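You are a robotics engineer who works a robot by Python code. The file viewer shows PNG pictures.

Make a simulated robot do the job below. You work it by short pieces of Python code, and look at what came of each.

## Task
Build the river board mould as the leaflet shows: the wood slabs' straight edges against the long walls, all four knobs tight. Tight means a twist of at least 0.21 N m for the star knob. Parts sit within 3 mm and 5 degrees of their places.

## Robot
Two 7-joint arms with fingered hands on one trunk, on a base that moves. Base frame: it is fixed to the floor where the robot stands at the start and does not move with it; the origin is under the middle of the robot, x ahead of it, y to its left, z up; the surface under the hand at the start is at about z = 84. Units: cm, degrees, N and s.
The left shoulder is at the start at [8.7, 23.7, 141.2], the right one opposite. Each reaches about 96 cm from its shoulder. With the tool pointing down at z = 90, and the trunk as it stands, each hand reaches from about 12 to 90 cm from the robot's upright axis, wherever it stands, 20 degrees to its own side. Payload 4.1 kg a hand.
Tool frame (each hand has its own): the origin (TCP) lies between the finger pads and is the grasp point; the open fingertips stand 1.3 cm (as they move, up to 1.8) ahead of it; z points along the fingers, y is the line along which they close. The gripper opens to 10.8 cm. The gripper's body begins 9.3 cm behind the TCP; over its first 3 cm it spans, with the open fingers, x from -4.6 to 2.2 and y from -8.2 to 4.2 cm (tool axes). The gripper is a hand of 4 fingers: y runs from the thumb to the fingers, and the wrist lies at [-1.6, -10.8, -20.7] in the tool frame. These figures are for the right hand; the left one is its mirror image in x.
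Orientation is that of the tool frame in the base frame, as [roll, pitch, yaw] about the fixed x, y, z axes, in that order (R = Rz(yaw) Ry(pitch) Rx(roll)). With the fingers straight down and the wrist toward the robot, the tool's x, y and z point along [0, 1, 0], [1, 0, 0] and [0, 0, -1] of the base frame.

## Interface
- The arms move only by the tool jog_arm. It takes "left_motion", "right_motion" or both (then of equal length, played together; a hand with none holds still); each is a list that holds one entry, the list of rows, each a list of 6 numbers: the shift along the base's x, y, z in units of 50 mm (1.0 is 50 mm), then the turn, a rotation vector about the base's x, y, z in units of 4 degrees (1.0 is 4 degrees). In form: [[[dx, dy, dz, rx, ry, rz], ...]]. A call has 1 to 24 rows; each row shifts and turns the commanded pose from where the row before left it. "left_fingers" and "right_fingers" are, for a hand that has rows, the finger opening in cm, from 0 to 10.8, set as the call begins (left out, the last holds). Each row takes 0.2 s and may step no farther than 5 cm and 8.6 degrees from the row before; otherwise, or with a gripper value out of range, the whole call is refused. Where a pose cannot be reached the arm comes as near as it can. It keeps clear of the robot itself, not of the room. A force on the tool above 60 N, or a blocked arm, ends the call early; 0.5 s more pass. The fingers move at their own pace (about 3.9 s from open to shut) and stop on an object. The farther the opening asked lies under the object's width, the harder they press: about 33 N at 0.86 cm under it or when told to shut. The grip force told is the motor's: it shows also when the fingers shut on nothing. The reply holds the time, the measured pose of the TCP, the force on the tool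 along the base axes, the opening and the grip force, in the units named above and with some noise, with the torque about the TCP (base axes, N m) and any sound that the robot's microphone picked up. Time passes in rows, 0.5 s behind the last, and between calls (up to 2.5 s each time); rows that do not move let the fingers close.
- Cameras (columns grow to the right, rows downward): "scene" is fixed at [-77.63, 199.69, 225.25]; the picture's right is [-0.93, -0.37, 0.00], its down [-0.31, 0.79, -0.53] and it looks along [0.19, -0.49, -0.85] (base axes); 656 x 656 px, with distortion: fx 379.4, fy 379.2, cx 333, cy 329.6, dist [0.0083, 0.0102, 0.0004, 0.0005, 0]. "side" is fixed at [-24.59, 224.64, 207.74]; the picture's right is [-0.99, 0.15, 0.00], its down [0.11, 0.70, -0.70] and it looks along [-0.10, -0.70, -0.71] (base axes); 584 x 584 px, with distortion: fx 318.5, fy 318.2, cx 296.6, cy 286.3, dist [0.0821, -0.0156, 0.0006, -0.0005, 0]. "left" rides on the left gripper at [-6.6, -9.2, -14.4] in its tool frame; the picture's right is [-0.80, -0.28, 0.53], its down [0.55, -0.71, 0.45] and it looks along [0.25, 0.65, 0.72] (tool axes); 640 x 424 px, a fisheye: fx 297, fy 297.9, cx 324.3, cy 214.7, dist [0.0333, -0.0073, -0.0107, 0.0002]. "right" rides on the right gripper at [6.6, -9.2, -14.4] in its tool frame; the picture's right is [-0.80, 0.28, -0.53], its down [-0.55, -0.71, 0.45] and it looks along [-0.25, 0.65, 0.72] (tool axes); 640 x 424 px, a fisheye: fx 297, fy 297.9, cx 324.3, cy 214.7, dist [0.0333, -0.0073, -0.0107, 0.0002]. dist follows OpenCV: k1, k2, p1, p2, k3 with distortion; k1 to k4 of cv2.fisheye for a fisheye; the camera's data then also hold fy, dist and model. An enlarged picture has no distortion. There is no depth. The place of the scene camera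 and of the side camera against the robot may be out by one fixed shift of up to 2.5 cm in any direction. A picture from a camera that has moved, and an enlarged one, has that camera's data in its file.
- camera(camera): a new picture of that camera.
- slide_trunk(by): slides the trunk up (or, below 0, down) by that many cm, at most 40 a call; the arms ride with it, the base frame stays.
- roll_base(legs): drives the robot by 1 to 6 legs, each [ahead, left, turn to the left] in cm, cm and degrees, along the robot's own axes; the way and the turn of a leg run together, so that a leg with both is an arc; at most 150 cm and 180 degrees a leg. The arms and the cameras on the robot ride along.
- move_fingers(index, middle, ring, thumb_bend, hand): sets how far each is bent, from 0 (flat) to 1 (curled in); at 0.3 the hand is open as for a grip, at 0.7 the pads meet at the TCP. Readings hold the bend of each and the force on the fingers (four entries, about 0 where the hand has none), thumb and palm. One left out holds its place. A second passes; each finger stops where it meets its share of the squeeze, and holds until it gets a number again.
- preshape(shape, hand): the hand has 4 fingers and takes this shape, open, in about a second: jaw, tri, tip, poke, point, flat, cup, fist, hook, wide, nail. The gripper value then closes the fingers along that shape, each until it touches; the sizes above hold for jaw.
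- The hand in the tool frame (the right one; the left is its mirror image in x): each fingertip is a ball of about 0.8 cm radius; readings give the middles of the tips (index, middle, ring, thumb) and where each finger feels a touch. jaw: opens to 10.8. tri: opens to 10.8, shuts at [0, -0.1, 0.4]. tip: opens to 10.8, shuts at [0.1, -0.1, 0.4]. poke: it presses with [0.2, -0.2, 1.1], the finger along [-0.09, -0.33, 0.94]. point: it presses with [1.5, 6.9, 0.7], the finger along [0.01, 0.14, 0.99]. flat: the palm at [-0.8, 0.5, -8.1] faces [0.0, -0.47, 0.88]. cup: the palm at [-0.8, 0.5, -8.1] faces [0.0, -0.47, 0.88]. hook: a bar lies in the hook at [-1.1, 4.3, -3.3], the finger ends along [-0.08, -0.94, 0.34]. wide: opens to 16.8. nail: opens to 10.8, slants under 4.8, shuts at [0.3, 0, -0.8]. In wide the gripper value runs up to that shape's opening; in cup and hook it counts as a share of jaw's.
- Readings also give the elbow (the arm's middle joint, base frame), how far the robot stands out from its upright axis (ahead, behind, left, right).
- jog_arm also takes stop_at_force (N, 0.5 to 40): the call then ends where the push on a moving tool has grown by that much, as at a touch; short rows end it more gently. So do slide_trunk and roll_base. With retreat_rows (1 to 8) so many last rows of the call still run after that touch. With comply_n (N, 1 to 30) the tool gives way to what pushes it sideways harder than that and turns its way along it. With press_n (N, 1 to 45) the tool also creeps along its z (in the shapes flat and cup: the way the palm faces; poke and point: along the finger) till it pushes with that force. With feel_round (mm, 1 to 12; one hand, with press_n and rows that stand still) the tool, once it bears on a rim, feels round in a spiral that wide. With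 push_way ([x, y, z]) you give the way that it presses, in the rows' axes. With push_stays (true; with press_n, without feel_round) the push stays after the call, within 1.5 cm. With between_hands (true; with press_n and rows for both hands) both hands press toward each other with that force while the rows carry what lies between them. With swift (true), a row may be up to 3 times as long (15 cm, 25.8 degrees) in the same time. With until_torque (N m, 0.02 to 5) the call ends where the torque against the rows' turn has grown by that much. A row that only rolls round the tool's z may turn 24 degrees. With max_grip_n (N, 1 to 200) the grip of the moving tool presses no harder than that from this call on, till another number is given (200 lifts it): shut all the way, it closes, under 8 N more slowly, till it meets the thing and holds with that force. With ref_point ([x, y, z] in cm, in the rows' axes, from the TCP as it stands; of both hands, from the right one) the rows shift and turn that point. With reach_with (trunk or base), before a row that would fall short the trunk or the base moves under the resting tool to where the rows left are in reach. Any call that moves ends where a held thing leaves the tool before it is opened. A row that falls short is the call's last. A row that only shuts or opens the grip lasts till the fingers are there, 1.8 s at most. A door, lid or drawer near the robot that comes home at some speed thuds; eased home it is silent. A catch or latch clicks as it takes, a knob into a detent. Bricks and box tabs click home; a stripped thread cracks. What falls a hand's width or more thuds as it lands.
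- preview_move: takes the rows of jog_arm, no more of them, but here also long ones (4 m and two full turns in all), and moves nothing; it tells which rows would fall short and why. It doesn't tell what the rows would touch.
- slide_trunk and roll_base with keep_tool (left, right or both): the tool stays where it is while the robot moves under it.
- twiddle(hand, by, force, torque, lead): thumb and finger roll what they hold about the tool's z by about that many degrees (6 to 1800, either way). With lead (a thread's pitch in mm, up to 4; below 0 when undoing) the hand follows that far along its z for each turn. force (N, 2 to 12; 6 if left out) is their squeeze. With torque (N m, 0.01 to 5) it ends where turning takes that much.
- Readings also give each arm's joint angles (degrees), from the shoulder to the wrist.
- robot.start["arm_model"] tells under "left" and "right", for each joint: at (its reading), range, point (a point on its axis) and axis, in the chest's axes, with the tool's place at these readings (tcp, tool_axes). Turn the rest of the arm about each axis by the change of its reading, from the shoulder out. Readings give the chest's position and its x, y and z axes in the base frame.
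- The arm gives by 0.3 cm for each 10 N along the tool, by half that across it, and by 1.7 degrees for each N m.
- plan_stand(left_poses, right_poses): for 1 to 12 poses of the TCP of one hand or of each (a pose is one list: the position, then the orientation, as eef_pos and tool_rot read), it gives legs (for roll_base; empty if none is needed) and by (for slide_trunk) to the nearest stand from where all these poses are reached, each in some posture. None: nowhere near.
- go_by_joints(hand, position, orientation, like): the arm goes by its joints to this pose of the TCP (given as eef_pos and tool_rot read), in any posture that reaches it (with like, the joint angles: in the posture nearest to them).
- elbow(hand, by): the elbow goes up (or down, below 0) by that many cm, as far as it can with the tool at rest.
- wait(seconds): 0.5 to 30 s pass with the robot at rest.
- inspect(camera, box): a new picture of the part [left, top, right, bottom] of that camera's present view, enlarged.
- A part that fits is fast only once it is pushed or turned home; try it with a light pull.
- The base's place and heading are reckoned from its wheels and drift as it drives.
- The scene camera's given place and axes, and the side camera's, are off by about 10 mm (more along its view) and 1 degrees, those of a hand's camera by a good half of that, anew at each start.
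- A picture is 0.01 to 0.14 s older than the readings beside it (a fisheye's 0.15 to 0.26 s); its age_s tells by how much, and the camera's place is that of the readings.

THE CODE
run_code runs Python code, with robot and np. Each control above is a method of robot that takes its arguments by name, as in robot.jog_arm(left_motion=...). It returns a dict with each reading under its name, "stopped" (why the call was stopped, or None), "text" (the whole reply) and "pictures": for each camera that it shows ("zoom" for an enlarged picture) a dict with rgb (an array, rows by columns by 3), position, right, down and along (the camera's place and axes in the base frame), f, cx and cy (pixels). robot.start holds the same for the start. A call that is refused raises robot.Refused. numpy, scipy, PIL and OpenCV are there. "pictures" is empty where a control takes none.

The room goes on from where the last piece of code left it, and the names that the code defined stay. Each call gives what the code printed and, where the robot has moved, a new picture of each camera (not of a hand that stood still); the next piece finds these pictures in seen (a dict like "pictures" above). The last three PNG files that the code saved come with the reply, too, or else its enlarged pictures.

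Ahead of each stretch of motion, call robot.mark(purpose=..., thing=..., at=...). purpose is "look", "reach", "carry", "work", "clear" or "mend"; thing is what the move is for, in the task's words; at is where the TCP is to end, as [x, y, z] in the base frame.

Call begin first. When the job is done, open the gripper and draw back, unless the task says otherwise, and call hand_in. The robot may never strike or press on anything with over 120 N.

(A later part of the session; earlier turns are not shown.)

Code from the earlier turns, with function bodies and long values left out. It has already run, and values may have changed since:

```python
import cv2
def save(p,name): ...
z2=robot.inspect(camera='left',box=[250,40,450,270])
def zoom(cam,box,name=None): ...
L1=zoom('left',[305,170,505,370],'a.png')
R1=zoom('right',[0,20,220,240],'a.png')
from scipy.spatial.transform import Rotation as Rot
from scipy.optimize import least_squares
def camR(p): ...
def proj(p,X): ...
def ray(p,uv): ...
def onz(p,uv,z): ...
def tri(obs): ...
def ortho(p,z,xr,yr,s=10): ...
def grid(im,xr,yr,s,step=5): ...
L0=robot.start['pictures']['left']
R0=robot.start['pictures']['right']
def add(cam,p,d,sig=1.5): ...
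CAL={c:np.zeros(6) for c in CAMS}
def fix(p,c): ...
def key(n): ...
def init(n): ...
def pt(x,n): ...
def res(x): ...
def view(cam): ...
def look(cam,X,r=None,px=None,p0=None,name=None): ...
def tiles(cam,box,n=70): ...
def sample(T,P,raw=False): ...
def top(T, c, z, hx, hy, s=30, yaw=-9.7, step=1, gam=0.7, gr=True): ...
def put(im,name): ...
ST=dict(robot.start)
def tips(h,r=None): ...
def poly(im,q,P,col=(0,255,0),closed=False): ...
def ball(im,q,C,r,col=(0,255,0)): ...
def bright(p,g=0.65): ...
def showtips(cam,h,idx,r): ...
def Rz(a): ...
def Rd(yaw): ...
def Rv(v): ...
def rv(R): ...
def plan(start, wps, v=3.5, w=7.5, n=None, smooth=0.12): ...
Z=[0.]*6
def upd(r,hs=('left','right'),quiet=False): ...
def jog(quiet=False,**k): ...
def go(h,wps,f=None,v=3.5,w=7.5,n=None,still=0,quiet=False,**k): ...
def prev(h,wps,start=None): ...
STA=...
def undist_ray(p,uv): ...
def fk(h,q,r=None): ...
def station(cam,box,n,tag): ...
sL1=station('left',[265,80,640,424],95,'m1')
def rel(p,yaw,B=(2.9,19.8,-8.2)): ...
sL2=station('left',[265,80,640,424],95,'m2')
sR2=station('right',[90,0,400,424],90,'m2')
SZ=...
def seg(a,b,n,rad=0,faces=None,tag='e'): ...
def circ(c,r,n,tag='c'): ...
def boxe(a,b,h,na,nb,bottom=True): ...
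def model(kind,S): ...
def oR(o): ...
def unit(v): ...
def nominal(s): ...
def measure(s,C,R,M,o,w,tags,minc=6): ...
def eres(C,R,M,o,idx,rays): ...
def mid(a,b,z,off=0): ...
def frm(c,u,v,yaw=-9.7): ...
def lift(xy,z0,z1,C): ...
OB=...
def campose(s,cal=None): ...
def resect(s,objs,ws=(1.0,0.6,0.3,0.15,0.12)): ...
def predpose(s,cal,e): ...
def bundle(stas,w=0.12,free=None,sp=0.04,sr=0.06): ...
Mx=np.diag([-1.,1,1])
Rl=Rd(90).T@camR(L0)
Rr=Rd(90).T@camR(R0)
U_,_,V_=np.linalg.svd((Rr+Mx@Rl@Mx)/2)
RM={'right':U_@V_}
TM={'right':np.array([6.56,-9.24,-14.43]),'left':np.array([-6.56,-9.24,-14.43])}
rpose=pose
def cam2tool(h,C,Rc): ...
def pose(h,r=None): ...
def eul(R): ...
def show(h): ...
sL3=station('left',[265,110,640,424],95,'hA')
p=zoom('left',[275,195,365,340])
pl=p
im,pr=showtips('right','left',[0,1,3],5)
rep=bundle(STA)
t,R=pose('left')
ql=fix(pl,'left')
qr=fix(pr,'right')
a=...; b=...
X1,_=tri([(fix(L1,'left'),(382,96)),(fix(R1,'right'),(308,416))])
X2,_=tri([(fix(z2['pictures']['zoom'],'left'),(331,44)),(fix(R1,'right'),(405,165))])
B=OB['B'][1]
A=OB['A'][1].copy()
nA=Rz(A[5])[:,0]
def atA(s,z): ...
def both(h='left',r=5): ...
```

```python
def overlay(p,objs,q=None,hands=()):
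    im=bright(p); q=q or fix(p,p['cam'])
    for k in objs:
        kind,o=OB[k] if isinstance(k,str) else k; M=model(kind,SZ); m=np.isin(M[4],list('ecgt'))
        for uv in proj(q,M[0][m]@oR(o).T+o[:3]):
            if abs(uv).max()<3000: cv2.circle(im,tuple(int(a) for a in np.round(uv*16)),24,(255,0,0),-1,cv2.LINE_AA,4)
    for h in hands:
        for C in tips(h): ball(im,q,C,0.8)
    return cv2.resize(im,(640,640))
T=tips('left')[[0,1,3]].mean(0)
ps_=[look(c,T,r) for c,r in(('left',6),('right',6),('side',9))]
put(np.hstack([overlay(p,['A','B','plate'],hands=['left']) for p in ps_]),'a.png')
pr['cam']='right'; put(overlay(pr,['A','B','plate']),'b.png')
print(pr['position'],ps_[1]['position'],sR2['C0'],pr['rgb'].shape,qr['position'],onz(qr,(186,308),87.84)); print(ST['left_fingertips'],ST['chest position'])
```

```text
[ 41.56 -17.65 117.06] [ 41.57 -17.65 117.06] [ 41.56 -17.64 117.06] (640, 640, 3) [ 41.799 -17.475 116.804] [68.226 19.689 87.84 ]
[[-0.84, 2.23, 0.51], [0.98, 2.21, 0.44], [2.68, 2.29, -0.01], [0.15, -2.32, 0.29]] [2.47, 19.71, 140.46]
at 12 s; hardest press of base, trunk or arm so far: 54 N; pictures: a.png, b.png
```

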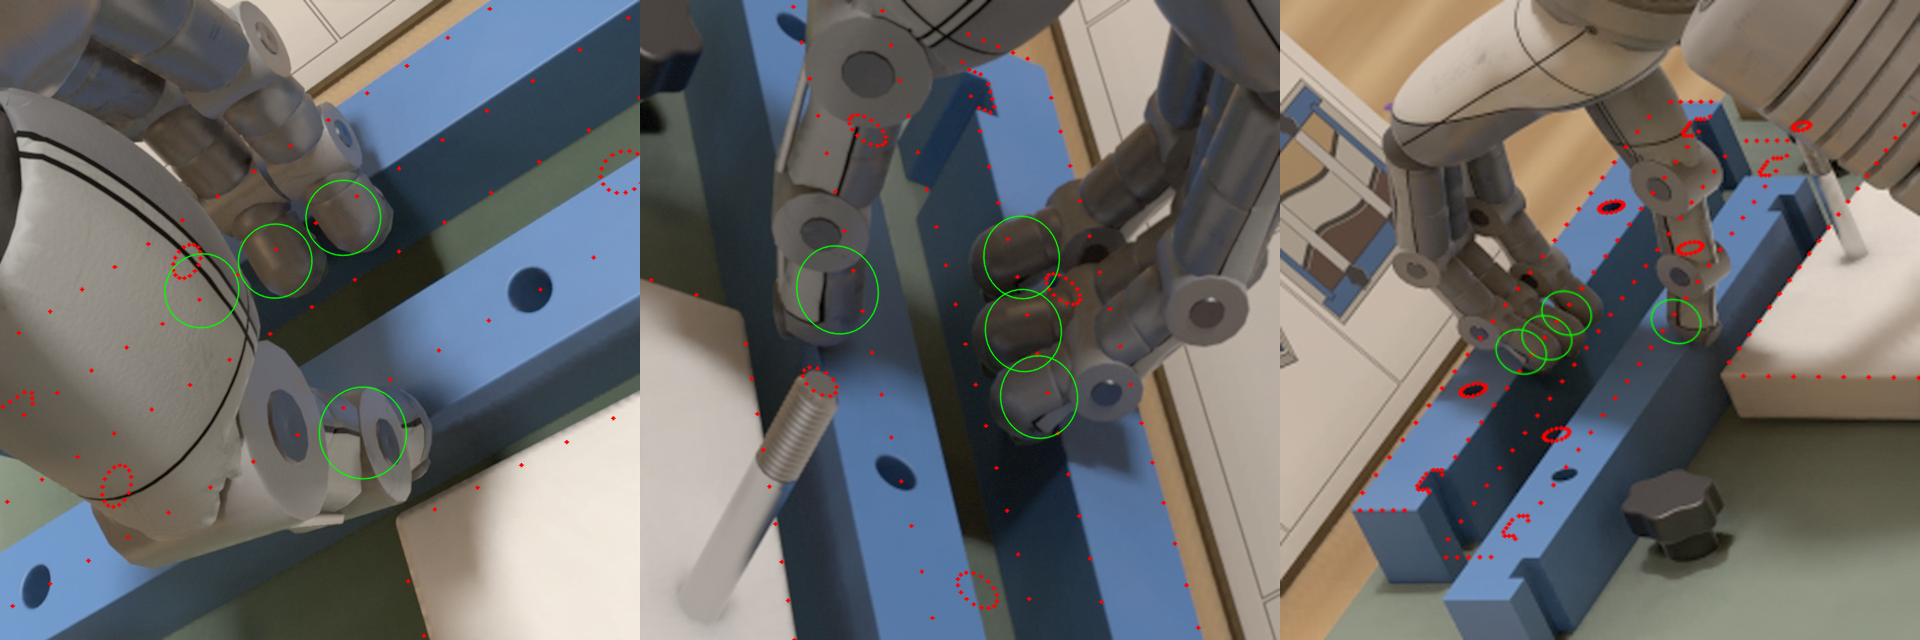

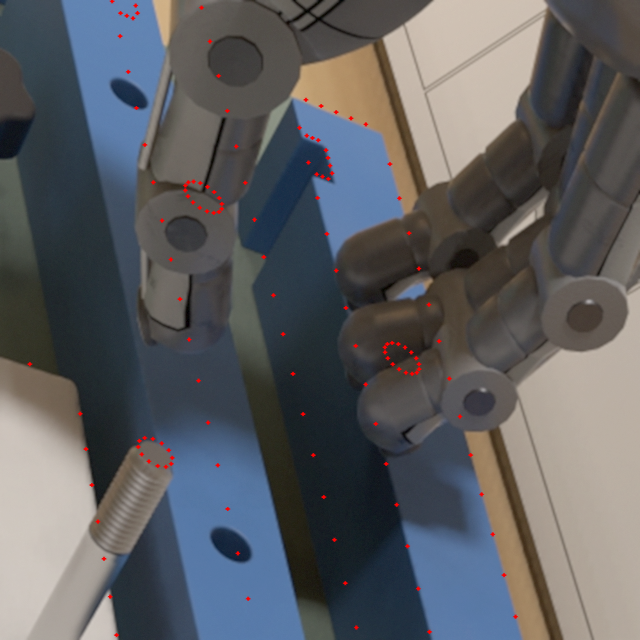

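```python
ims=[]
for s in (STA[0],sL1,sL2,sR2,sL3):
    ims.append(top(s['T'],[70,15],87.84,6,22,22,step=2))
sL4=station('left',[170,90,640,424],100,'tA'); sL4['objs']=['plate','B']
ims.append(top(sL4['T'],[70,15],87.84,6,22,22,step=2))
put(np.vstack(ims),'a.png')
print(ST['left_elbow'],ST['left_joint angles']); print(fk('left',ST['left_joint angles'])[0])
print(np.array(plan(rpose('left',sL2['st']),[([68.88,16.99,90.5],Rd(81.8))])))
```

```text
[42.44, 49.37, 116.1] [43.6, 26.5, -72.8, 84.3, 12.8, -64.1, 79.7]
[[ 11.256  35.215 140.498]
 [ 13.757  42.111 141.078]
 [ 22.091  45.169 133.782]
 [ 42.114  49.281 116.16 ]
 [ 47.057  40.566 111.55 ]
 [ 58.073  20.027 109.739]
 [ 61.352  19.552 105.357]]
[[ 0.094 -0.002 -0.285 -0.018 -0.008 -0.098]
 [ 0.159 -0.004 -0.485 -0.031 -0.014 -0.167]
 [ 0.187 -0.004 -0.571 -0.036 -0.016 -0.196]
 [ 0.159 -0.004 -0.485 -0.031 -0.014 -0.167]
 [ 0.094 -0.002 -0.285 -0.018 -0.008 -0.098]]
at 12 s; hardest press of base, trunk or arm so far: 54 N; pictures: a.png
```

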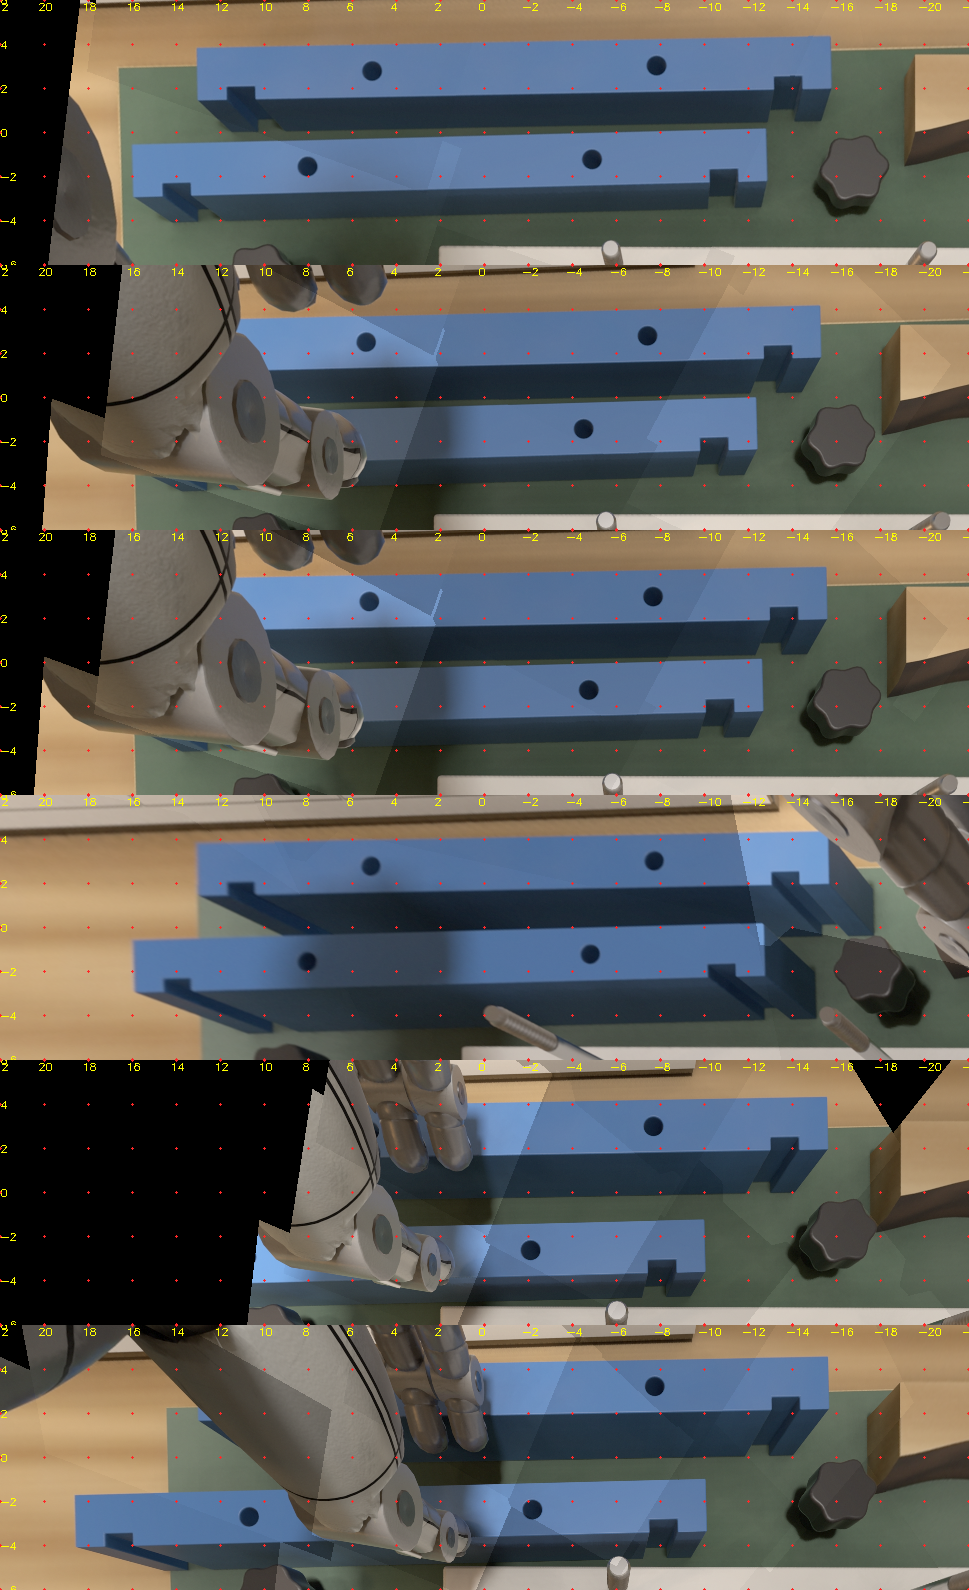

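```python
def fitobj(stas,kind,o,dof=(0,1,5),ws=(0.6,0.3,0.15,0.1),tags='ecgvb',prior=0.02,quiet=False):
    o=np.array(o,float); M=model(kind,SZ); dof=list(dof)
    for w in ws:
        ms=[(s.get('CR') or campose(s)) for s in stas]; ms=[cr+measure(s,*cr,M,o,w,'e' if w>0.35 else tags,8) for s,cr in zip(stas,ms)]
        def f(x):
            q=o.copy(); q[dof]+=x
            return np.concatenate([eres(C,R,M,q,i,r) for C,R,i,r in ms]+[x*prior])
        sol=least_squares(f,np.zeros(len(dof)),loss='cauchy',f_scale=w/5); o[dof]+=sol.x
    sd=0.02*np.sqrt(np.diag(np.linalg.pinv(sol.jac.T@sol.jac)))
    if not quiet: print(kind,o,'n',len(sol.fun),'in',int((np.abs(sol.fun)<0.03).sum()),'sd',sd)
    return o
sL3['objs']=['plate','B']
resect(sL4,['plate','B'],(0.5,0.3,0.15,0.1))
o=OB['A'][1].copy(); o[:3]+=Rz(-9.7)@[-1.4,2.7,0]
OB['A2']=('wall',fitobj([sL3,sL4],'wall',o)); A=OB['A2'][1].copy(); nA=Rz(A[5])[:,0]
sL3['objs'].append('A2'); STA.pop([i for i,s in enumerate(STA) if s is sL4][0])
put(np.hstack([overlay(p,['A2','B','plate']) for p in ps_]),'a.png')
robot.mark(purpose='reach',thing='first long wall',at=atA(0.15,87.1).tolist())
t,R=pose('left')
go('left',[(t+[-0.3,0.2,0.8],R),(atA(0.15,89.9),Rd(90+A[5]))],f=3.8,v=1.3,still=1); show('left')
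s=station('left',[200,90,640,424],100,'hA2'); s['objs']=['plate','B','A2']; resect(s,['plate','B'],(0.5,0.3,0.15,0.1)); fitobj([s],'wall',A)
T=tips('left')[[0,1,3]].mean(0)
put(np.hstack([overlay(look(c,T,r),['A2','B','plate'],hands=['left']) for c,r in(('left',7),('right',7),('side',10))]),'b.png')
```

```text
left tA n 143 med 0.005 dC [-0.251  0.098  0.02 ] dR [ 0.026 -0.082  0.007]
wall [68.016 19.751 87.841  0.     0.    -8.259] n 205 in 197 sd [0.002 0.003 0.016]
t 13.2 stopped: None
  left [68.03, 19.83, 89.75] [179.9, -0.2, 81.5] F [0.3, -0.9, 0.9] T [0.02, -0.03, -0.01] open 3.95 grip 0.0 ff [0.0, 0.1, 0.0, 0.0, 0.0, 0.0]
  > left joints allow a turn about the tool's z of: [60.0, -120.0]
  > hardest press of base, trunk or arm so far: 54 N
  > stops so far: 1
left pose [67.994 19.839 89.704] [179.972  -0.174  81.585]
left hA2 n 142 med 0.005 dC [ 0.078 -0.264  0.21 ] dR [-0.081 -0.032 -0.027]
wall [68.008 19.758 87.841  0.     0.    -8.226] n 108 in 93 sd [0.004 0.005 0.023]
at 13 s; hardest press of base, trunk or arm so far: 54 N; pictures: scene, left, side, a.png, b.png
```

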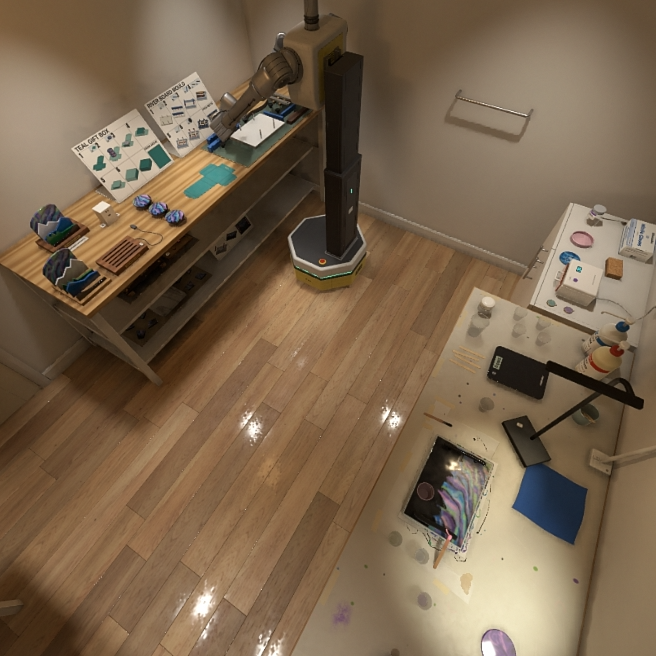

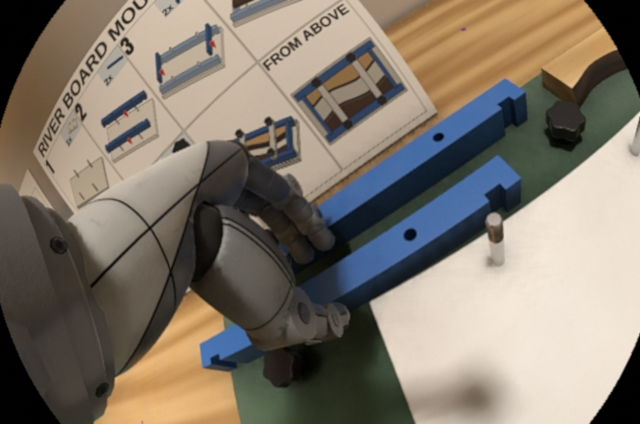

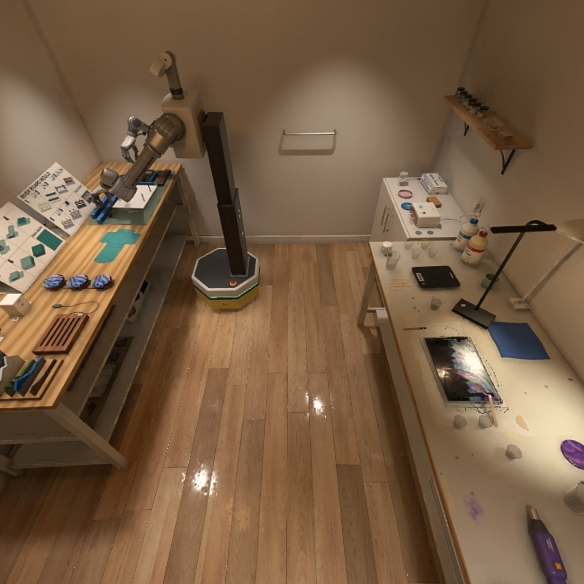

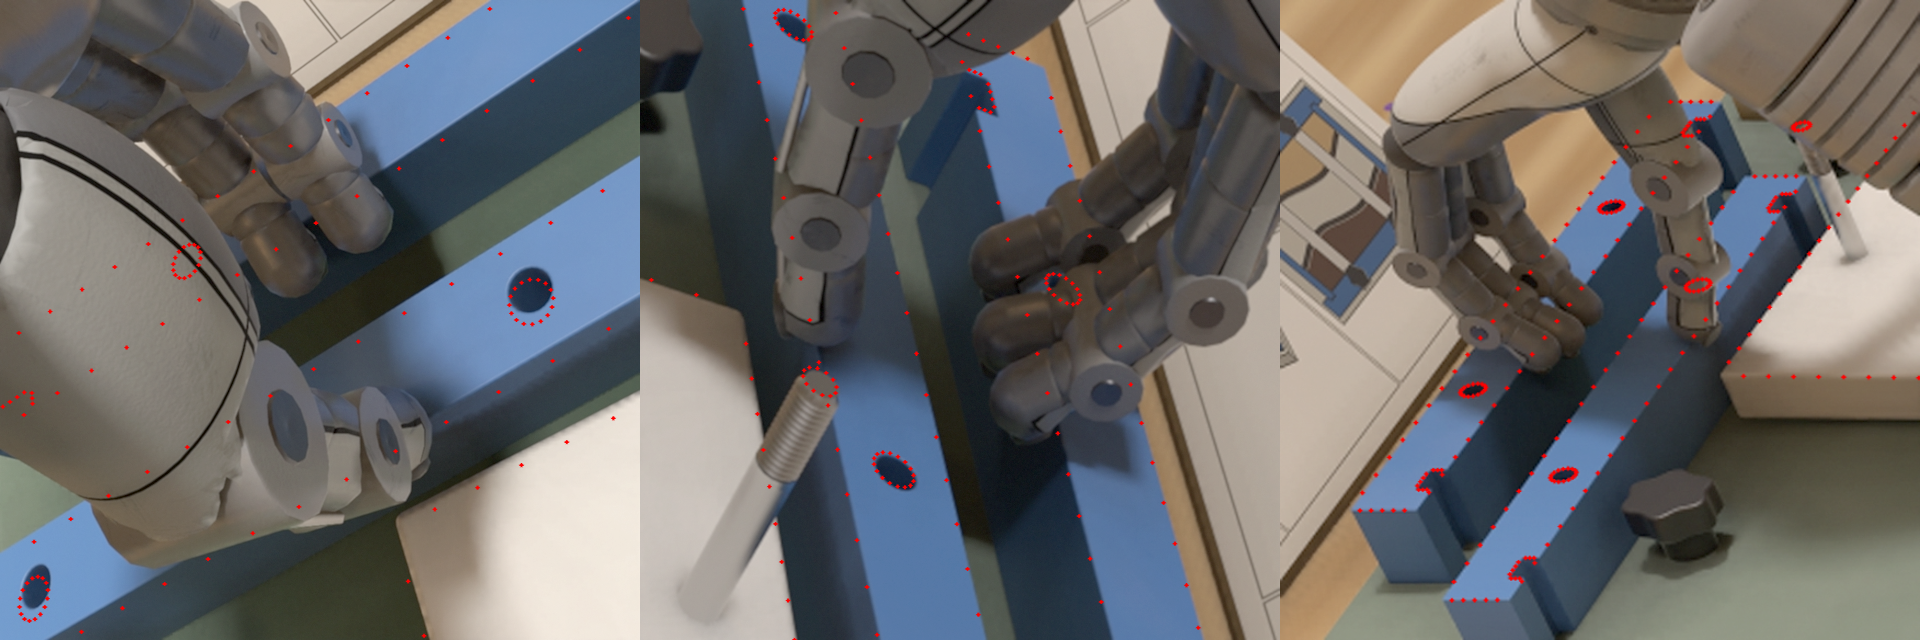

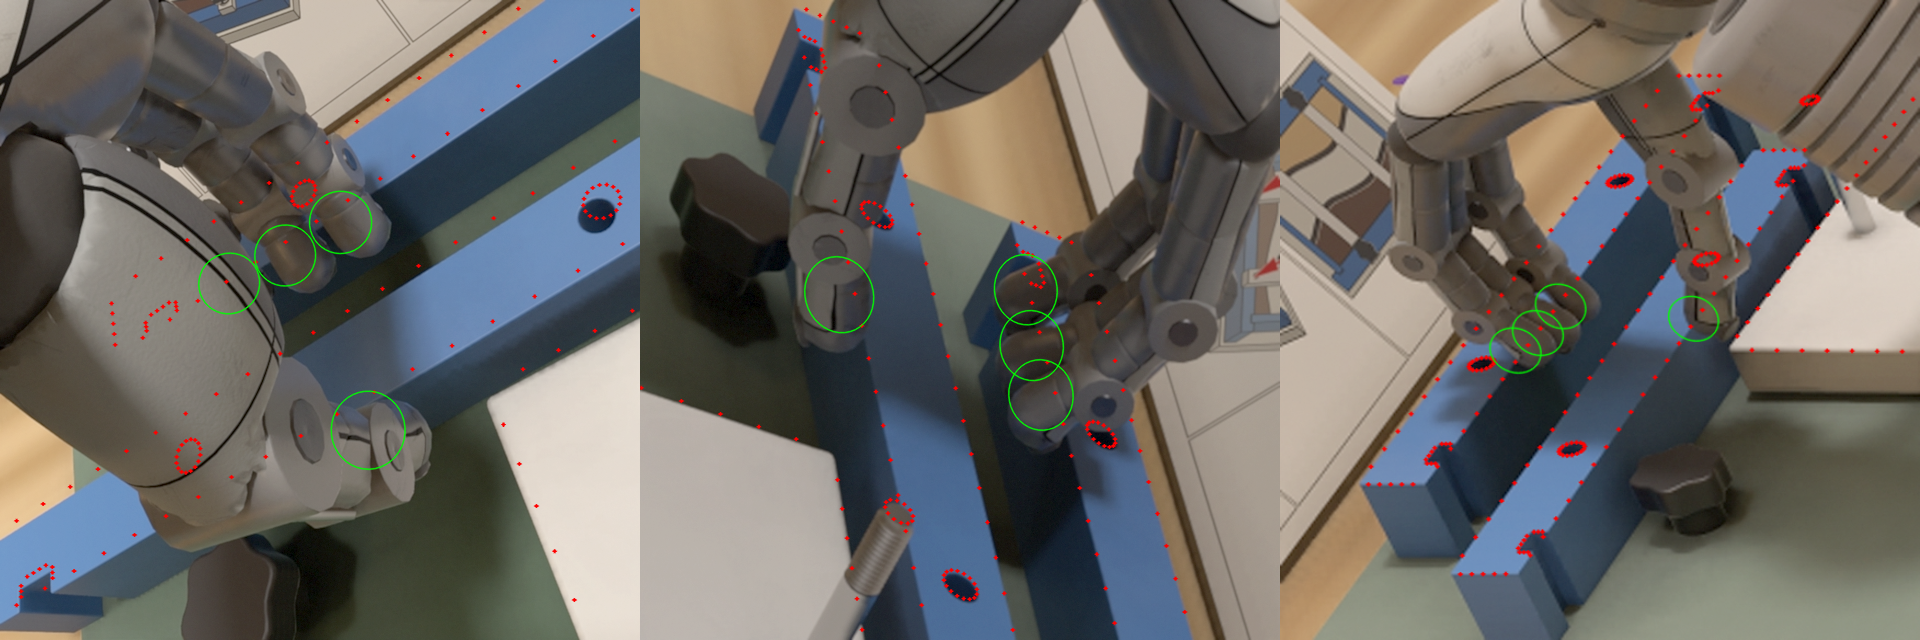

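```python
STA.pop()
go('left',[(atA(0.12,87.15),Rd(90+A[5]))],f=3.3,v=1.0,stop_at_force=4); show('left')
if not ST['stopped']:
    jog(left=[Z]*5,left_fingers=1.2,max_grip_n=25); show('left'); print(ST['left_fingertips'])
    s=station('left',[170,70,640,424],100,'gA'); s['objs']=['plate','B']; resect(s,['plate','B'],(0.5,0.3,0.15,0.1)); fitobj([s],'wall',A,range(6))
T=tips('left')[[0,1,3]].mean(0)
put(np.hstack([overlay(look(c,T,r),['A2','B','plate'],hands=['left']) for c,r in(('left',7),('right',7),('side',10))]),'b.png')
```

```text
t 14.6 stopped: None
  left [68.22, 19.7, 87.22] [179.8, 0.2, 82.1] F [-0.1, -0.2, 0.5] T [-0.03, 0.03, 0.01] open 3.25 grip 0.0 ff [0.0, 0.5, 0.0, 0.1, 0.0, 0.0]
  > left_touch: [-, [0.93, 4.78, -0.5], -, -]
  > left joints allow a turn about the tool's z of: [60.0, -110.0]
  > hardest press of base, trunk or arm so far: 54 N
  > stops so far: 1
left pose [68.114 19.669 87.327] [179.708   0.265  82.027]
t 16.6 stopped: None
  left [68.22, 19.71, 87.18] [179.8, 0.3, 82.2] F [0.5, -0.3, 0.2] T [-0.03, -0.02, 0.08] open 1.89 grip 24.6 ff [14.3, 6.2, 2.8, 0.1, 22.9, 0.1]
  > left_mean force: [-0.16, 0.25, -0.01]
  > left_touch: [[-0.88, 1.33, 0.43], [1.03, 1.17, 0.38], [2.69, 1.23, 0.03], [-0.03, -1.27, 0.3]]
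  > right_mean force: [0.11, 0.0, 0.1]
  > left joints allow a turn about the tool's z of: [60.0, -110.0]
  > hardest press of base, trunk or arm so far: 54 N
  > stops so far: 1
left pose [68.113 19.673 87.284] [179.659   0.359  82.138]
[[-0.92, 1.71, 0.34], [0.99, 1.73, 0.45], [2.65, 1.78, 0.03], [0.01, -1.72, 0.24]]
left gA n 141 med 0.01 dC [0.051 0.097 0.189] dR [-0.161  0.534  0.07 ]
wall [67.739 19.774 87.829 -0.268  1.092 -6.223] n 115 in 109 sd [0.006 0.008 0.008 0.055 0.21  0.044]
at 17 s; hardest press of base, trunk or arm so far: 54 N; pictures: scene, left, side, b.png
```

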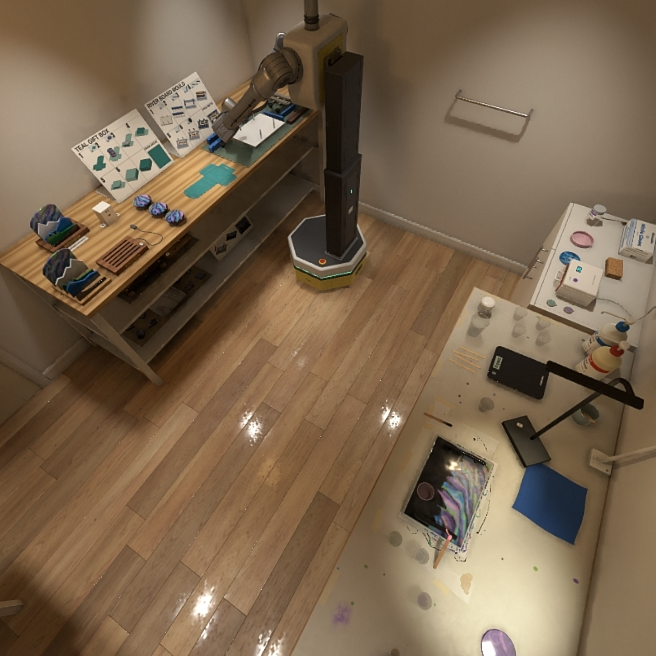

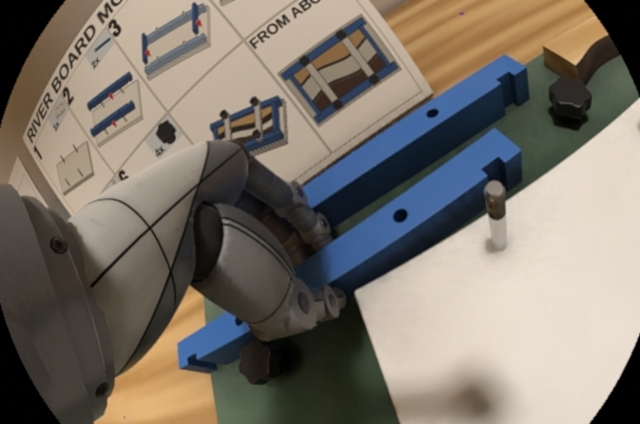

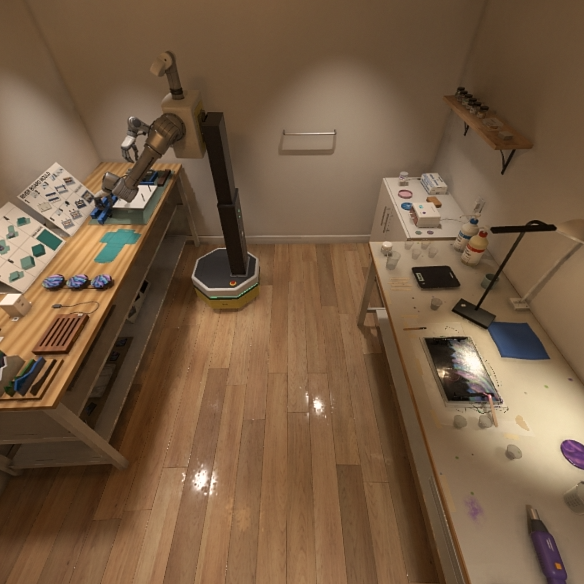

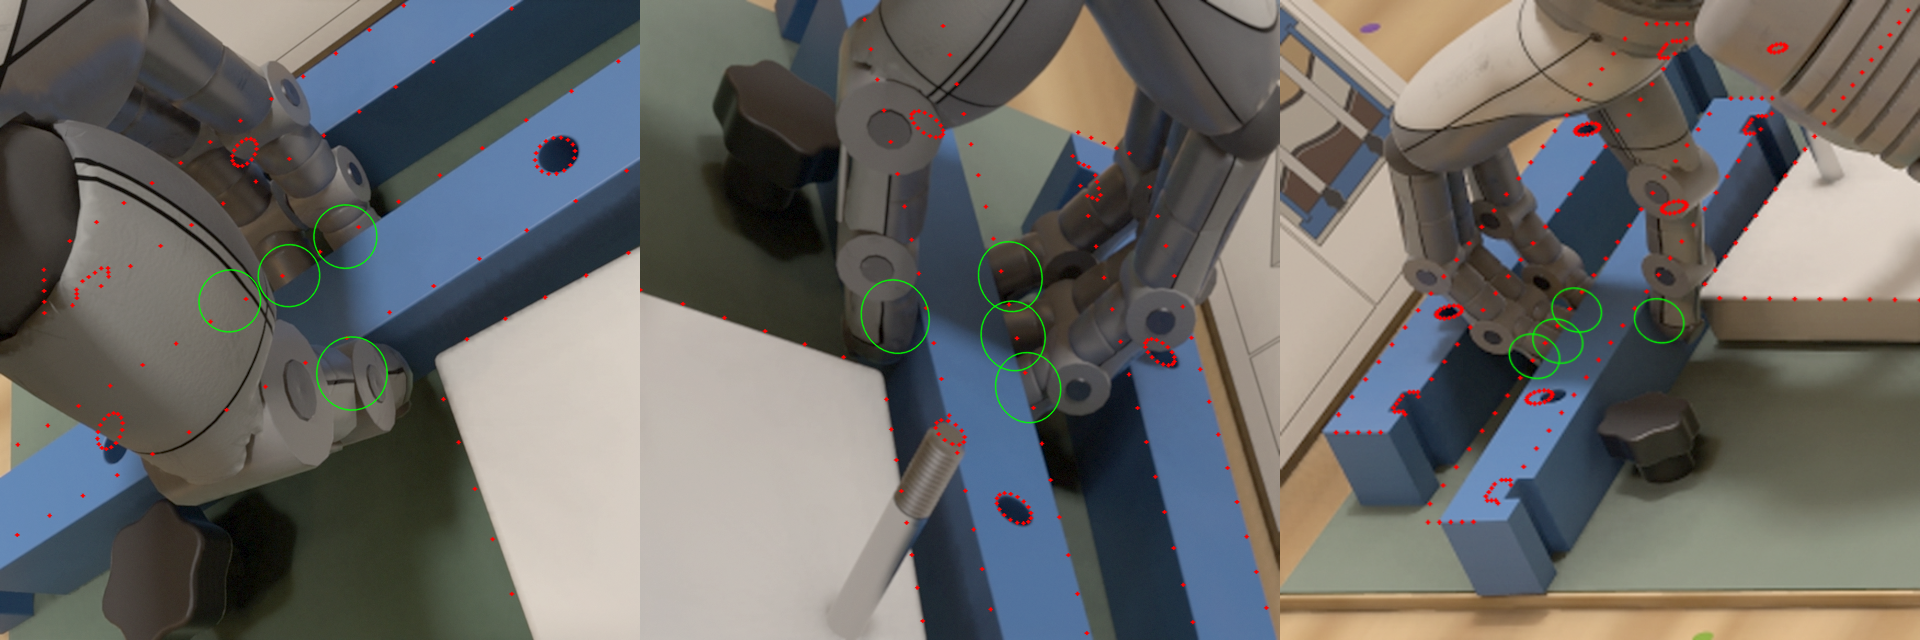

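```python
def oT(o): return o[:3].copy(),oR(o)
def To(t,R): return np.r_[t,eul(R)]
def PL(u,v,z=0,yaw=0):
    p=OB['plate'][1]; return np.r_[p[:3]+Rz(p[5])@[u,v,z],0,0,p[5]+yaw]
def truetool(s):
    C,R=s['CR']; c=CAL[s['cam']]; R0_=R@Rv(c[3:]).T; return cam2tool(s['cam'],C-R0_@c[:3],R0_)
def inhand(tool,o): t,R=tool; return R.T@(o[:3]-t),R.T@oR(o)
def held(tool,H): t,R=tool; return To(t+R@H[0],R@H[1])
def toolfor(o,H,dz=0): R=oR(o)@H[1].T; return o[:3]+[0,0,dz]-R@H[0],R
oA=fitobj([s],'wall',A,range(6),quiet=True); H=inhand(truetool(s),oA); STA.pop(); print(H[0])
goal=PL(SZ['su'],0,SZ['wh'])
t,R=pose('left'); tg,Rg=toolfor(goal,H,SZ['sh']+0.7)
robot.mark(purpose='carry',thing='first long wall',at=toolfor(goal,H)[0].tolist())
go('left',[(t+[0.1,0,4],R),(np.r_[t[:2]+[-0.5,-1],tg[2]+1.0],R),(tg+[0.8,2,1.0],Rg),(tg,Rg)],v=2.5,still=4); show('left')
def fitheld(h,kind,H,refs,box=None,tag='held',ws=(0.6,0.3,0.15,0.1)):
    s=station(h,box or ([170,70,640,424] if h=='left' else [0,70,480,424]),100,tag); s['objs']=list(refs)
    resect(s,refs,(0.6,0.3,0.15,0.1)); o=fitobj([s],kind,held(truetool(s),H),range(6),ws=ws)
    return s,o,inhand(truetool(s),o)
def withCR(p,s):
    q=dict(p); q['position']=s['CR'][0]; q['right'],q['down'],q['along']=s['CR'][1].T; return q
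s,o,H=fitheld('left','wall',H,['plate']); print('err',o-goal,H[0])
X=PL(SZ['su'],-SZ['sv'],6.5)[:3]; X0=PL(SZ['su'],0,6.5)[:3]
p=look('left',X,8)
put(np.hstack([overlay(p,['plate',('wall',o)],withCR(p,s))]+[overlay(look(c,X0,r),['plate',('wall',o)]) for c,r in(('right',8),('side',10))]),'b.png')
```

```text
[-0.01  -0.284 -0.468]
t 20.4 stopped: None
  left [61.58, 3.8, 95.59] [179.4, 0.4, 78.5] F [-0.2, -0.1, -1.9] T [-0.01, -0.01, 0.02] open 1.88 grip 25.0 ff [13.2, 6.2, 3.5, 0.0, 23.0, 0.0]
  > left_mean force: [0.31, -0.14, -2.09]
  > left_touch: [[-0.96, 1.22, 0.49], [0.98, 1.21, 0.38], [2.66, 1.18, 0.02], [0.04, -1.2, 0.24]]
  > right_mean force: [0.26, 0.28, -0.09]
  > left joints allow a turn about the tool's z of: [70.0, -80.0]
  > hardest press of base, trunk or arm so far: 54 N
  > stops so far: 1
left pose [61.532  3.805 95.619] [179.416   0.319  78.48 ]
left held n 117 med 0.005 dC [0.089 0.137 0.106] dR [-0.105 -0.03   0.038]
wall [ 61.327   3.963  96.163   0.361   0.203 -10.303] n 118 in 114 sd [0.007 0.008 0.009 0.057 0.162 0.043]
err [ 0.118  0.033  6.271  0.361  0.203 -0.423] [-0.022 -0.296 -0.446]
at 20 s; hardest press of base, trunk or arm so far: 54 N; pictures: scene, left, side, b.png
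```

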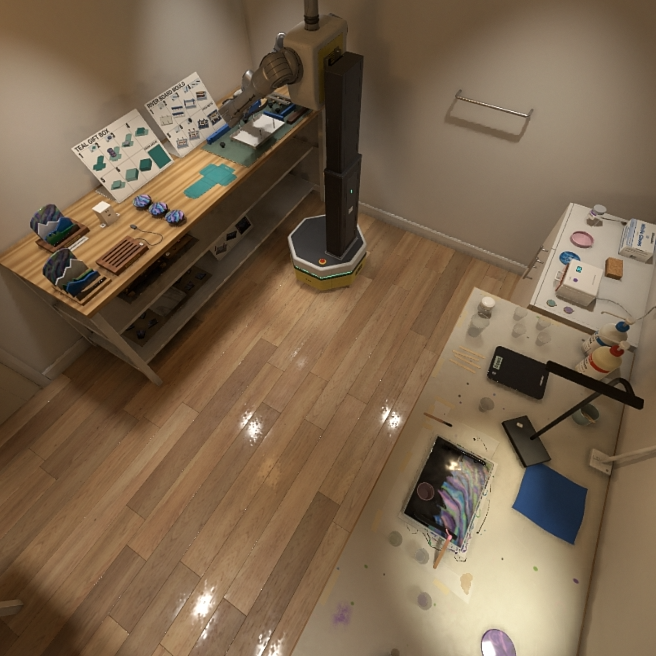

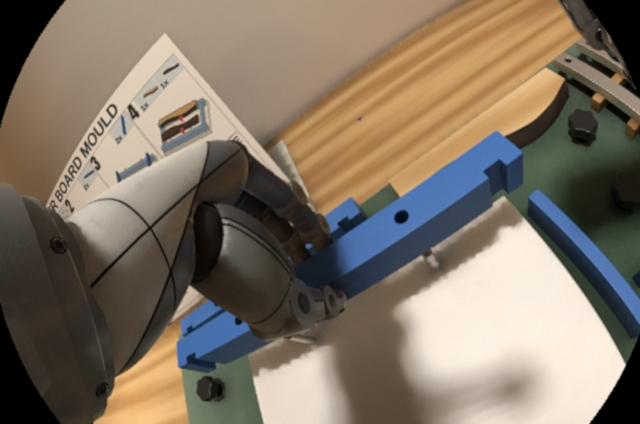

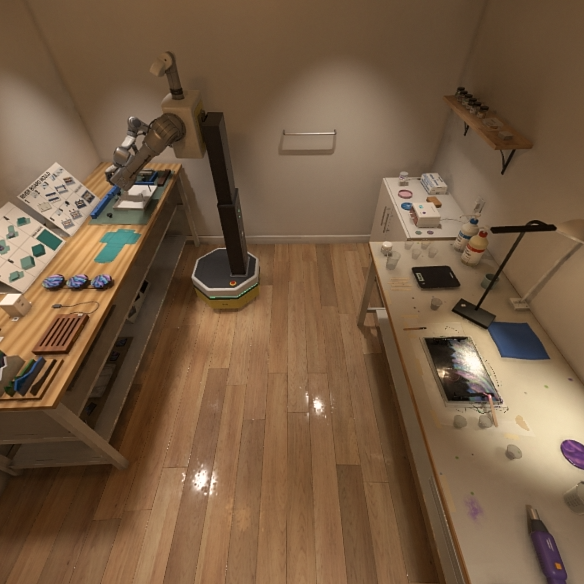

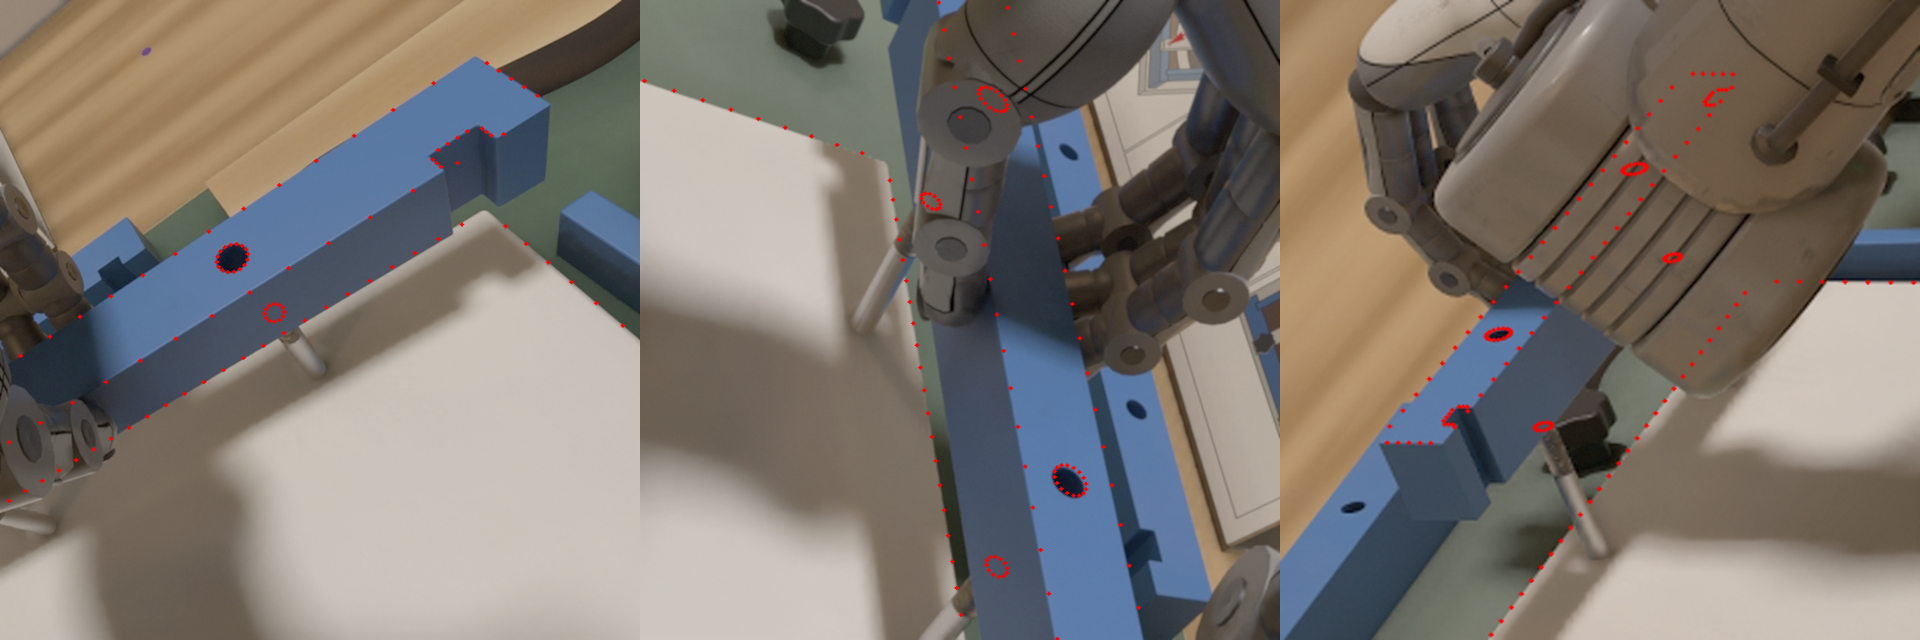

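```python
s['objs']=['plate','E1','b1']; resect(s,s['objs'],(0.3,0.15,0.1)); o1=fitobj([s],'wall',o,range(6),ws=(0.3,0.15,0.1))
s2=station('right',[90,0,400,424],90,'w1'); s2['objs']=['plate','E1','E2']; resect(s2,s2['objs'],(0.3,0.15,0.1)); o2=fitobj([s2],'wall',o,range(6),ws=(0.3,0.15,0.1))
o=fitobj([s,s2],'wall',o,range(6),ws=(0.3,0.15,0.1)); print('err',o-goal)
def corr(h,o,goal,dzs):
    # tool waypoints that bring the held part from its seen pose o to goal (+dz)
    t,R=pose(h); Q=oR(goal)@oR(o).T
    return [(goal[:3]+[0,0,dz]+Q@(t-o[:3]),Q@R) for dz in dzs]
if np.abs(o1-o2)[:2].max()<0.12:
    go('left',corr('left',o,goal,[SZ['sh']+0.35,SZ['sh']-0.9]),v=0.3,stop_at_force=4,still=3); show('left')
    H=inhand(truetool(s),o); s,o,H=fitheld('left','wall',H,['plate','E1','b1']); print('err',o-goal,H[0])
put(np.zeros((8,8,3),'uint8'),'a.png')
```

```text
left held n 197 med 0.007 dC [0.106 0.075 0.069] dR [ 0.05   0.04  -0.017]
wall [ 61.332   3.93   96.127   0.501   0.367 -10.349] n 118 in 113 sd [0.007 0.008 0.009 0.057 0.168 0.044]
right w1 n 234 med 0.005 dC [0.028 0.009 0.004] dR [0.066 0.049 0.019]
wall [ 61.332   3.974  96.103   0.408   0.234 -10.389] n 108 in 102 sd [0.023 0.021 0.027 0.063 0.161 0.052]
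wall [ 61.317   3.947  96.135   0.384   0.282 -10.441] n 220 in 199 sd [0.006 0.004 0.006 0.025 0.131 0.026]
err [ 0.108  0.016  6.243  0.384  0.282 -0.561]
t 22.9 stopped: None
  left [61.38, 3.83, 94.03] [179.3, 0.7, 79.1] F [0.9, -2.2, -1.3] T [-0.04, 0.01, 0.01] open 1.89 grip 24.9 ff [13.7, 6.3, 3.8, 0.0, 23.1, 0.1]
  > left_mean force: [0.51, -1.41, -1.37]
  > left_touch: [[-0.94, 1.19, 0.34], [0.98, 1.2, 0.42], [2.7, 1.22, -0.04], [0.02, -1.2, 0.27]]
  > right_mean force: [-0.17, -0.15, 0.18]
  > left joints allow a turn about the tool's z of: [70.0, -80.0]
  > hardest press of base, trunk or arm so far: 54 N
  > stops so far: 1
left pose [61.443  3.839 94.098] [179.184   0.844  78.994]
left held n 168 med 0.006 dC [0.073 0.08  0.066] dR [ 0.179  0.056 -0.045]
wall [61.193  3.993 94.615 -0.258 -0.298 -9.93 ] n 117 in 115 sd [0.007 0.008 0.008 0.055 0.155 0.041]
err [-0.016  0.063  4.723 -0.258 -0.298 -0.05 ] [-0.029 -0.308 -0.45 ]
at 23 s; hardest press of base, trunk or arm so far: 54 N; pictures: scene, left, side, a.png
```

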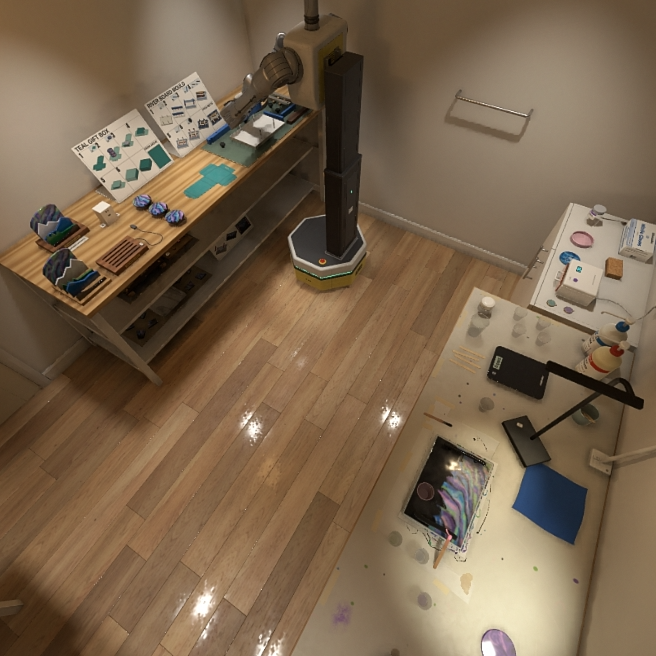

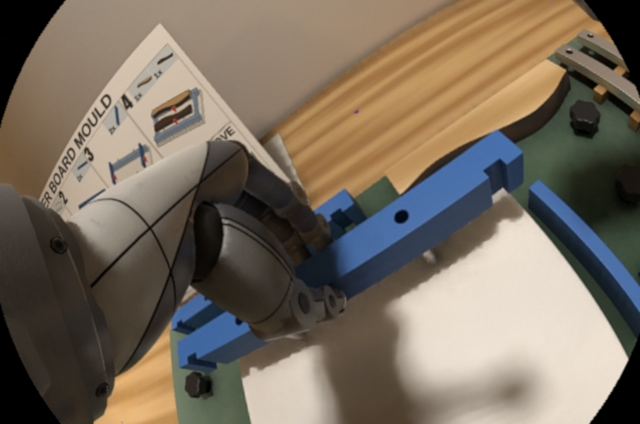

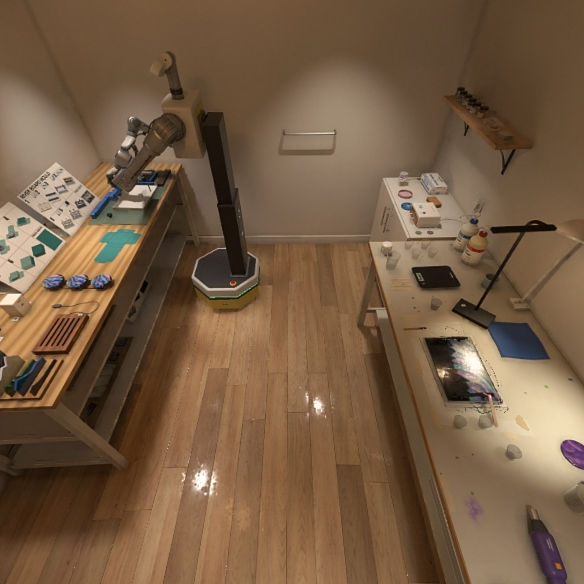

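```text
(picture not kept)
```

```python
t,R=pose('left')
go('left',[(t+[0.01,-0.06,-0.8],R),(t+[0.01,-0.06,-4.8],R)],v=0.6,stop_at_force=8,still=2); show('left')
s,o,H=fitheld('left','wall',H,['plate','E1']); print('err',o-goal,H[0]); STA.pop()
put(np.zeros((8,8,3),'uint8'),'a.png')
```

```text
t 24.3 stopped: stopped in row 5 (left hand): the force on the tool changed by as much as was asked; the commanded pose now lies on the row's line, as far along as the tool got
  left [61.57, 3.71, 92.99] [179.3, 0.6, 79.0] F [0.2, -0.3, -1.5] T [0.02, 0.0, 0.01] open 1.89 grip 25.2 ff [13.0, 6.4, 4.0, 0.0, 23.4, 0.0]
  > left_touch: [[-0.9, 1.2, 0.44], [0.92, 1.24, 0.29], [2.73, 1.18, 0.02], [-0.07, -1.19, 0.24]]
  > left joints allow a turn about the tool's z of: [70.0, -70.0]
  > hardest press of base, trunk or arm so far: 54 N
  > stops so far: 1
  > stopped in row 5 (left hand): the force on the tool changed by as much as was asked; the commanded pose now lies on the row's line, as far along as the tool got
left pose [61.523  3.748 92.964] [179.196   0.595  78.977]
left held n 128 med 0.006 dC [0.053 0.161 0.232] dR [-0.04   0.065 -0.058]
wall [ 61.254   3.919  93.631   0.416  -0.121 -10.009] n 119 in 114 sd [0.007 0.008 0.008 0.056 0.165 0.043]
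err [ 0.046 -0.011  3.739  0.416 -0.121 -0.129] [-0.033 -0.304 -0.455]
at 24 s; hardest press of base, trunk or arm so far: 54 N; pictures: scene, left, side, a.png
```

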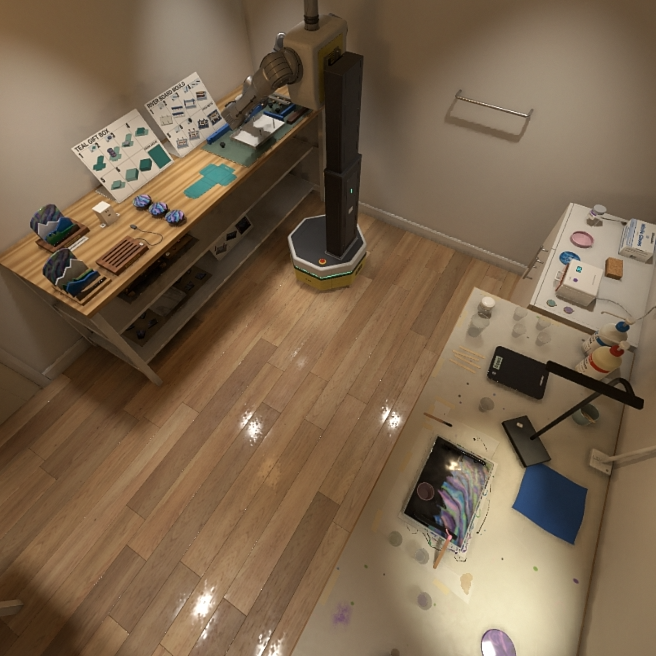

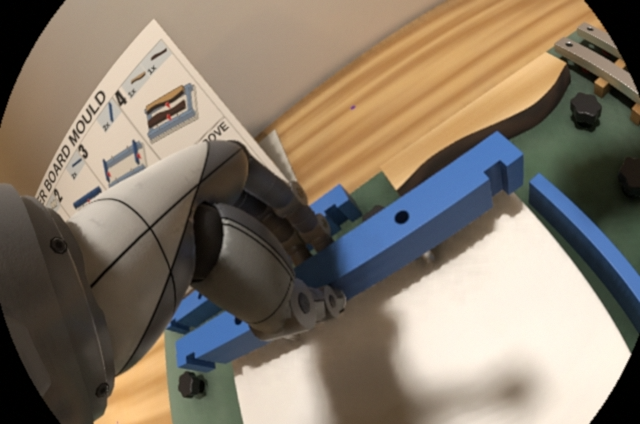

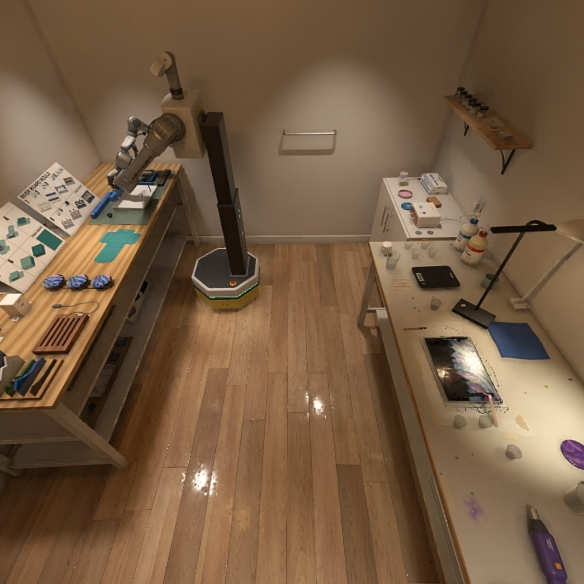

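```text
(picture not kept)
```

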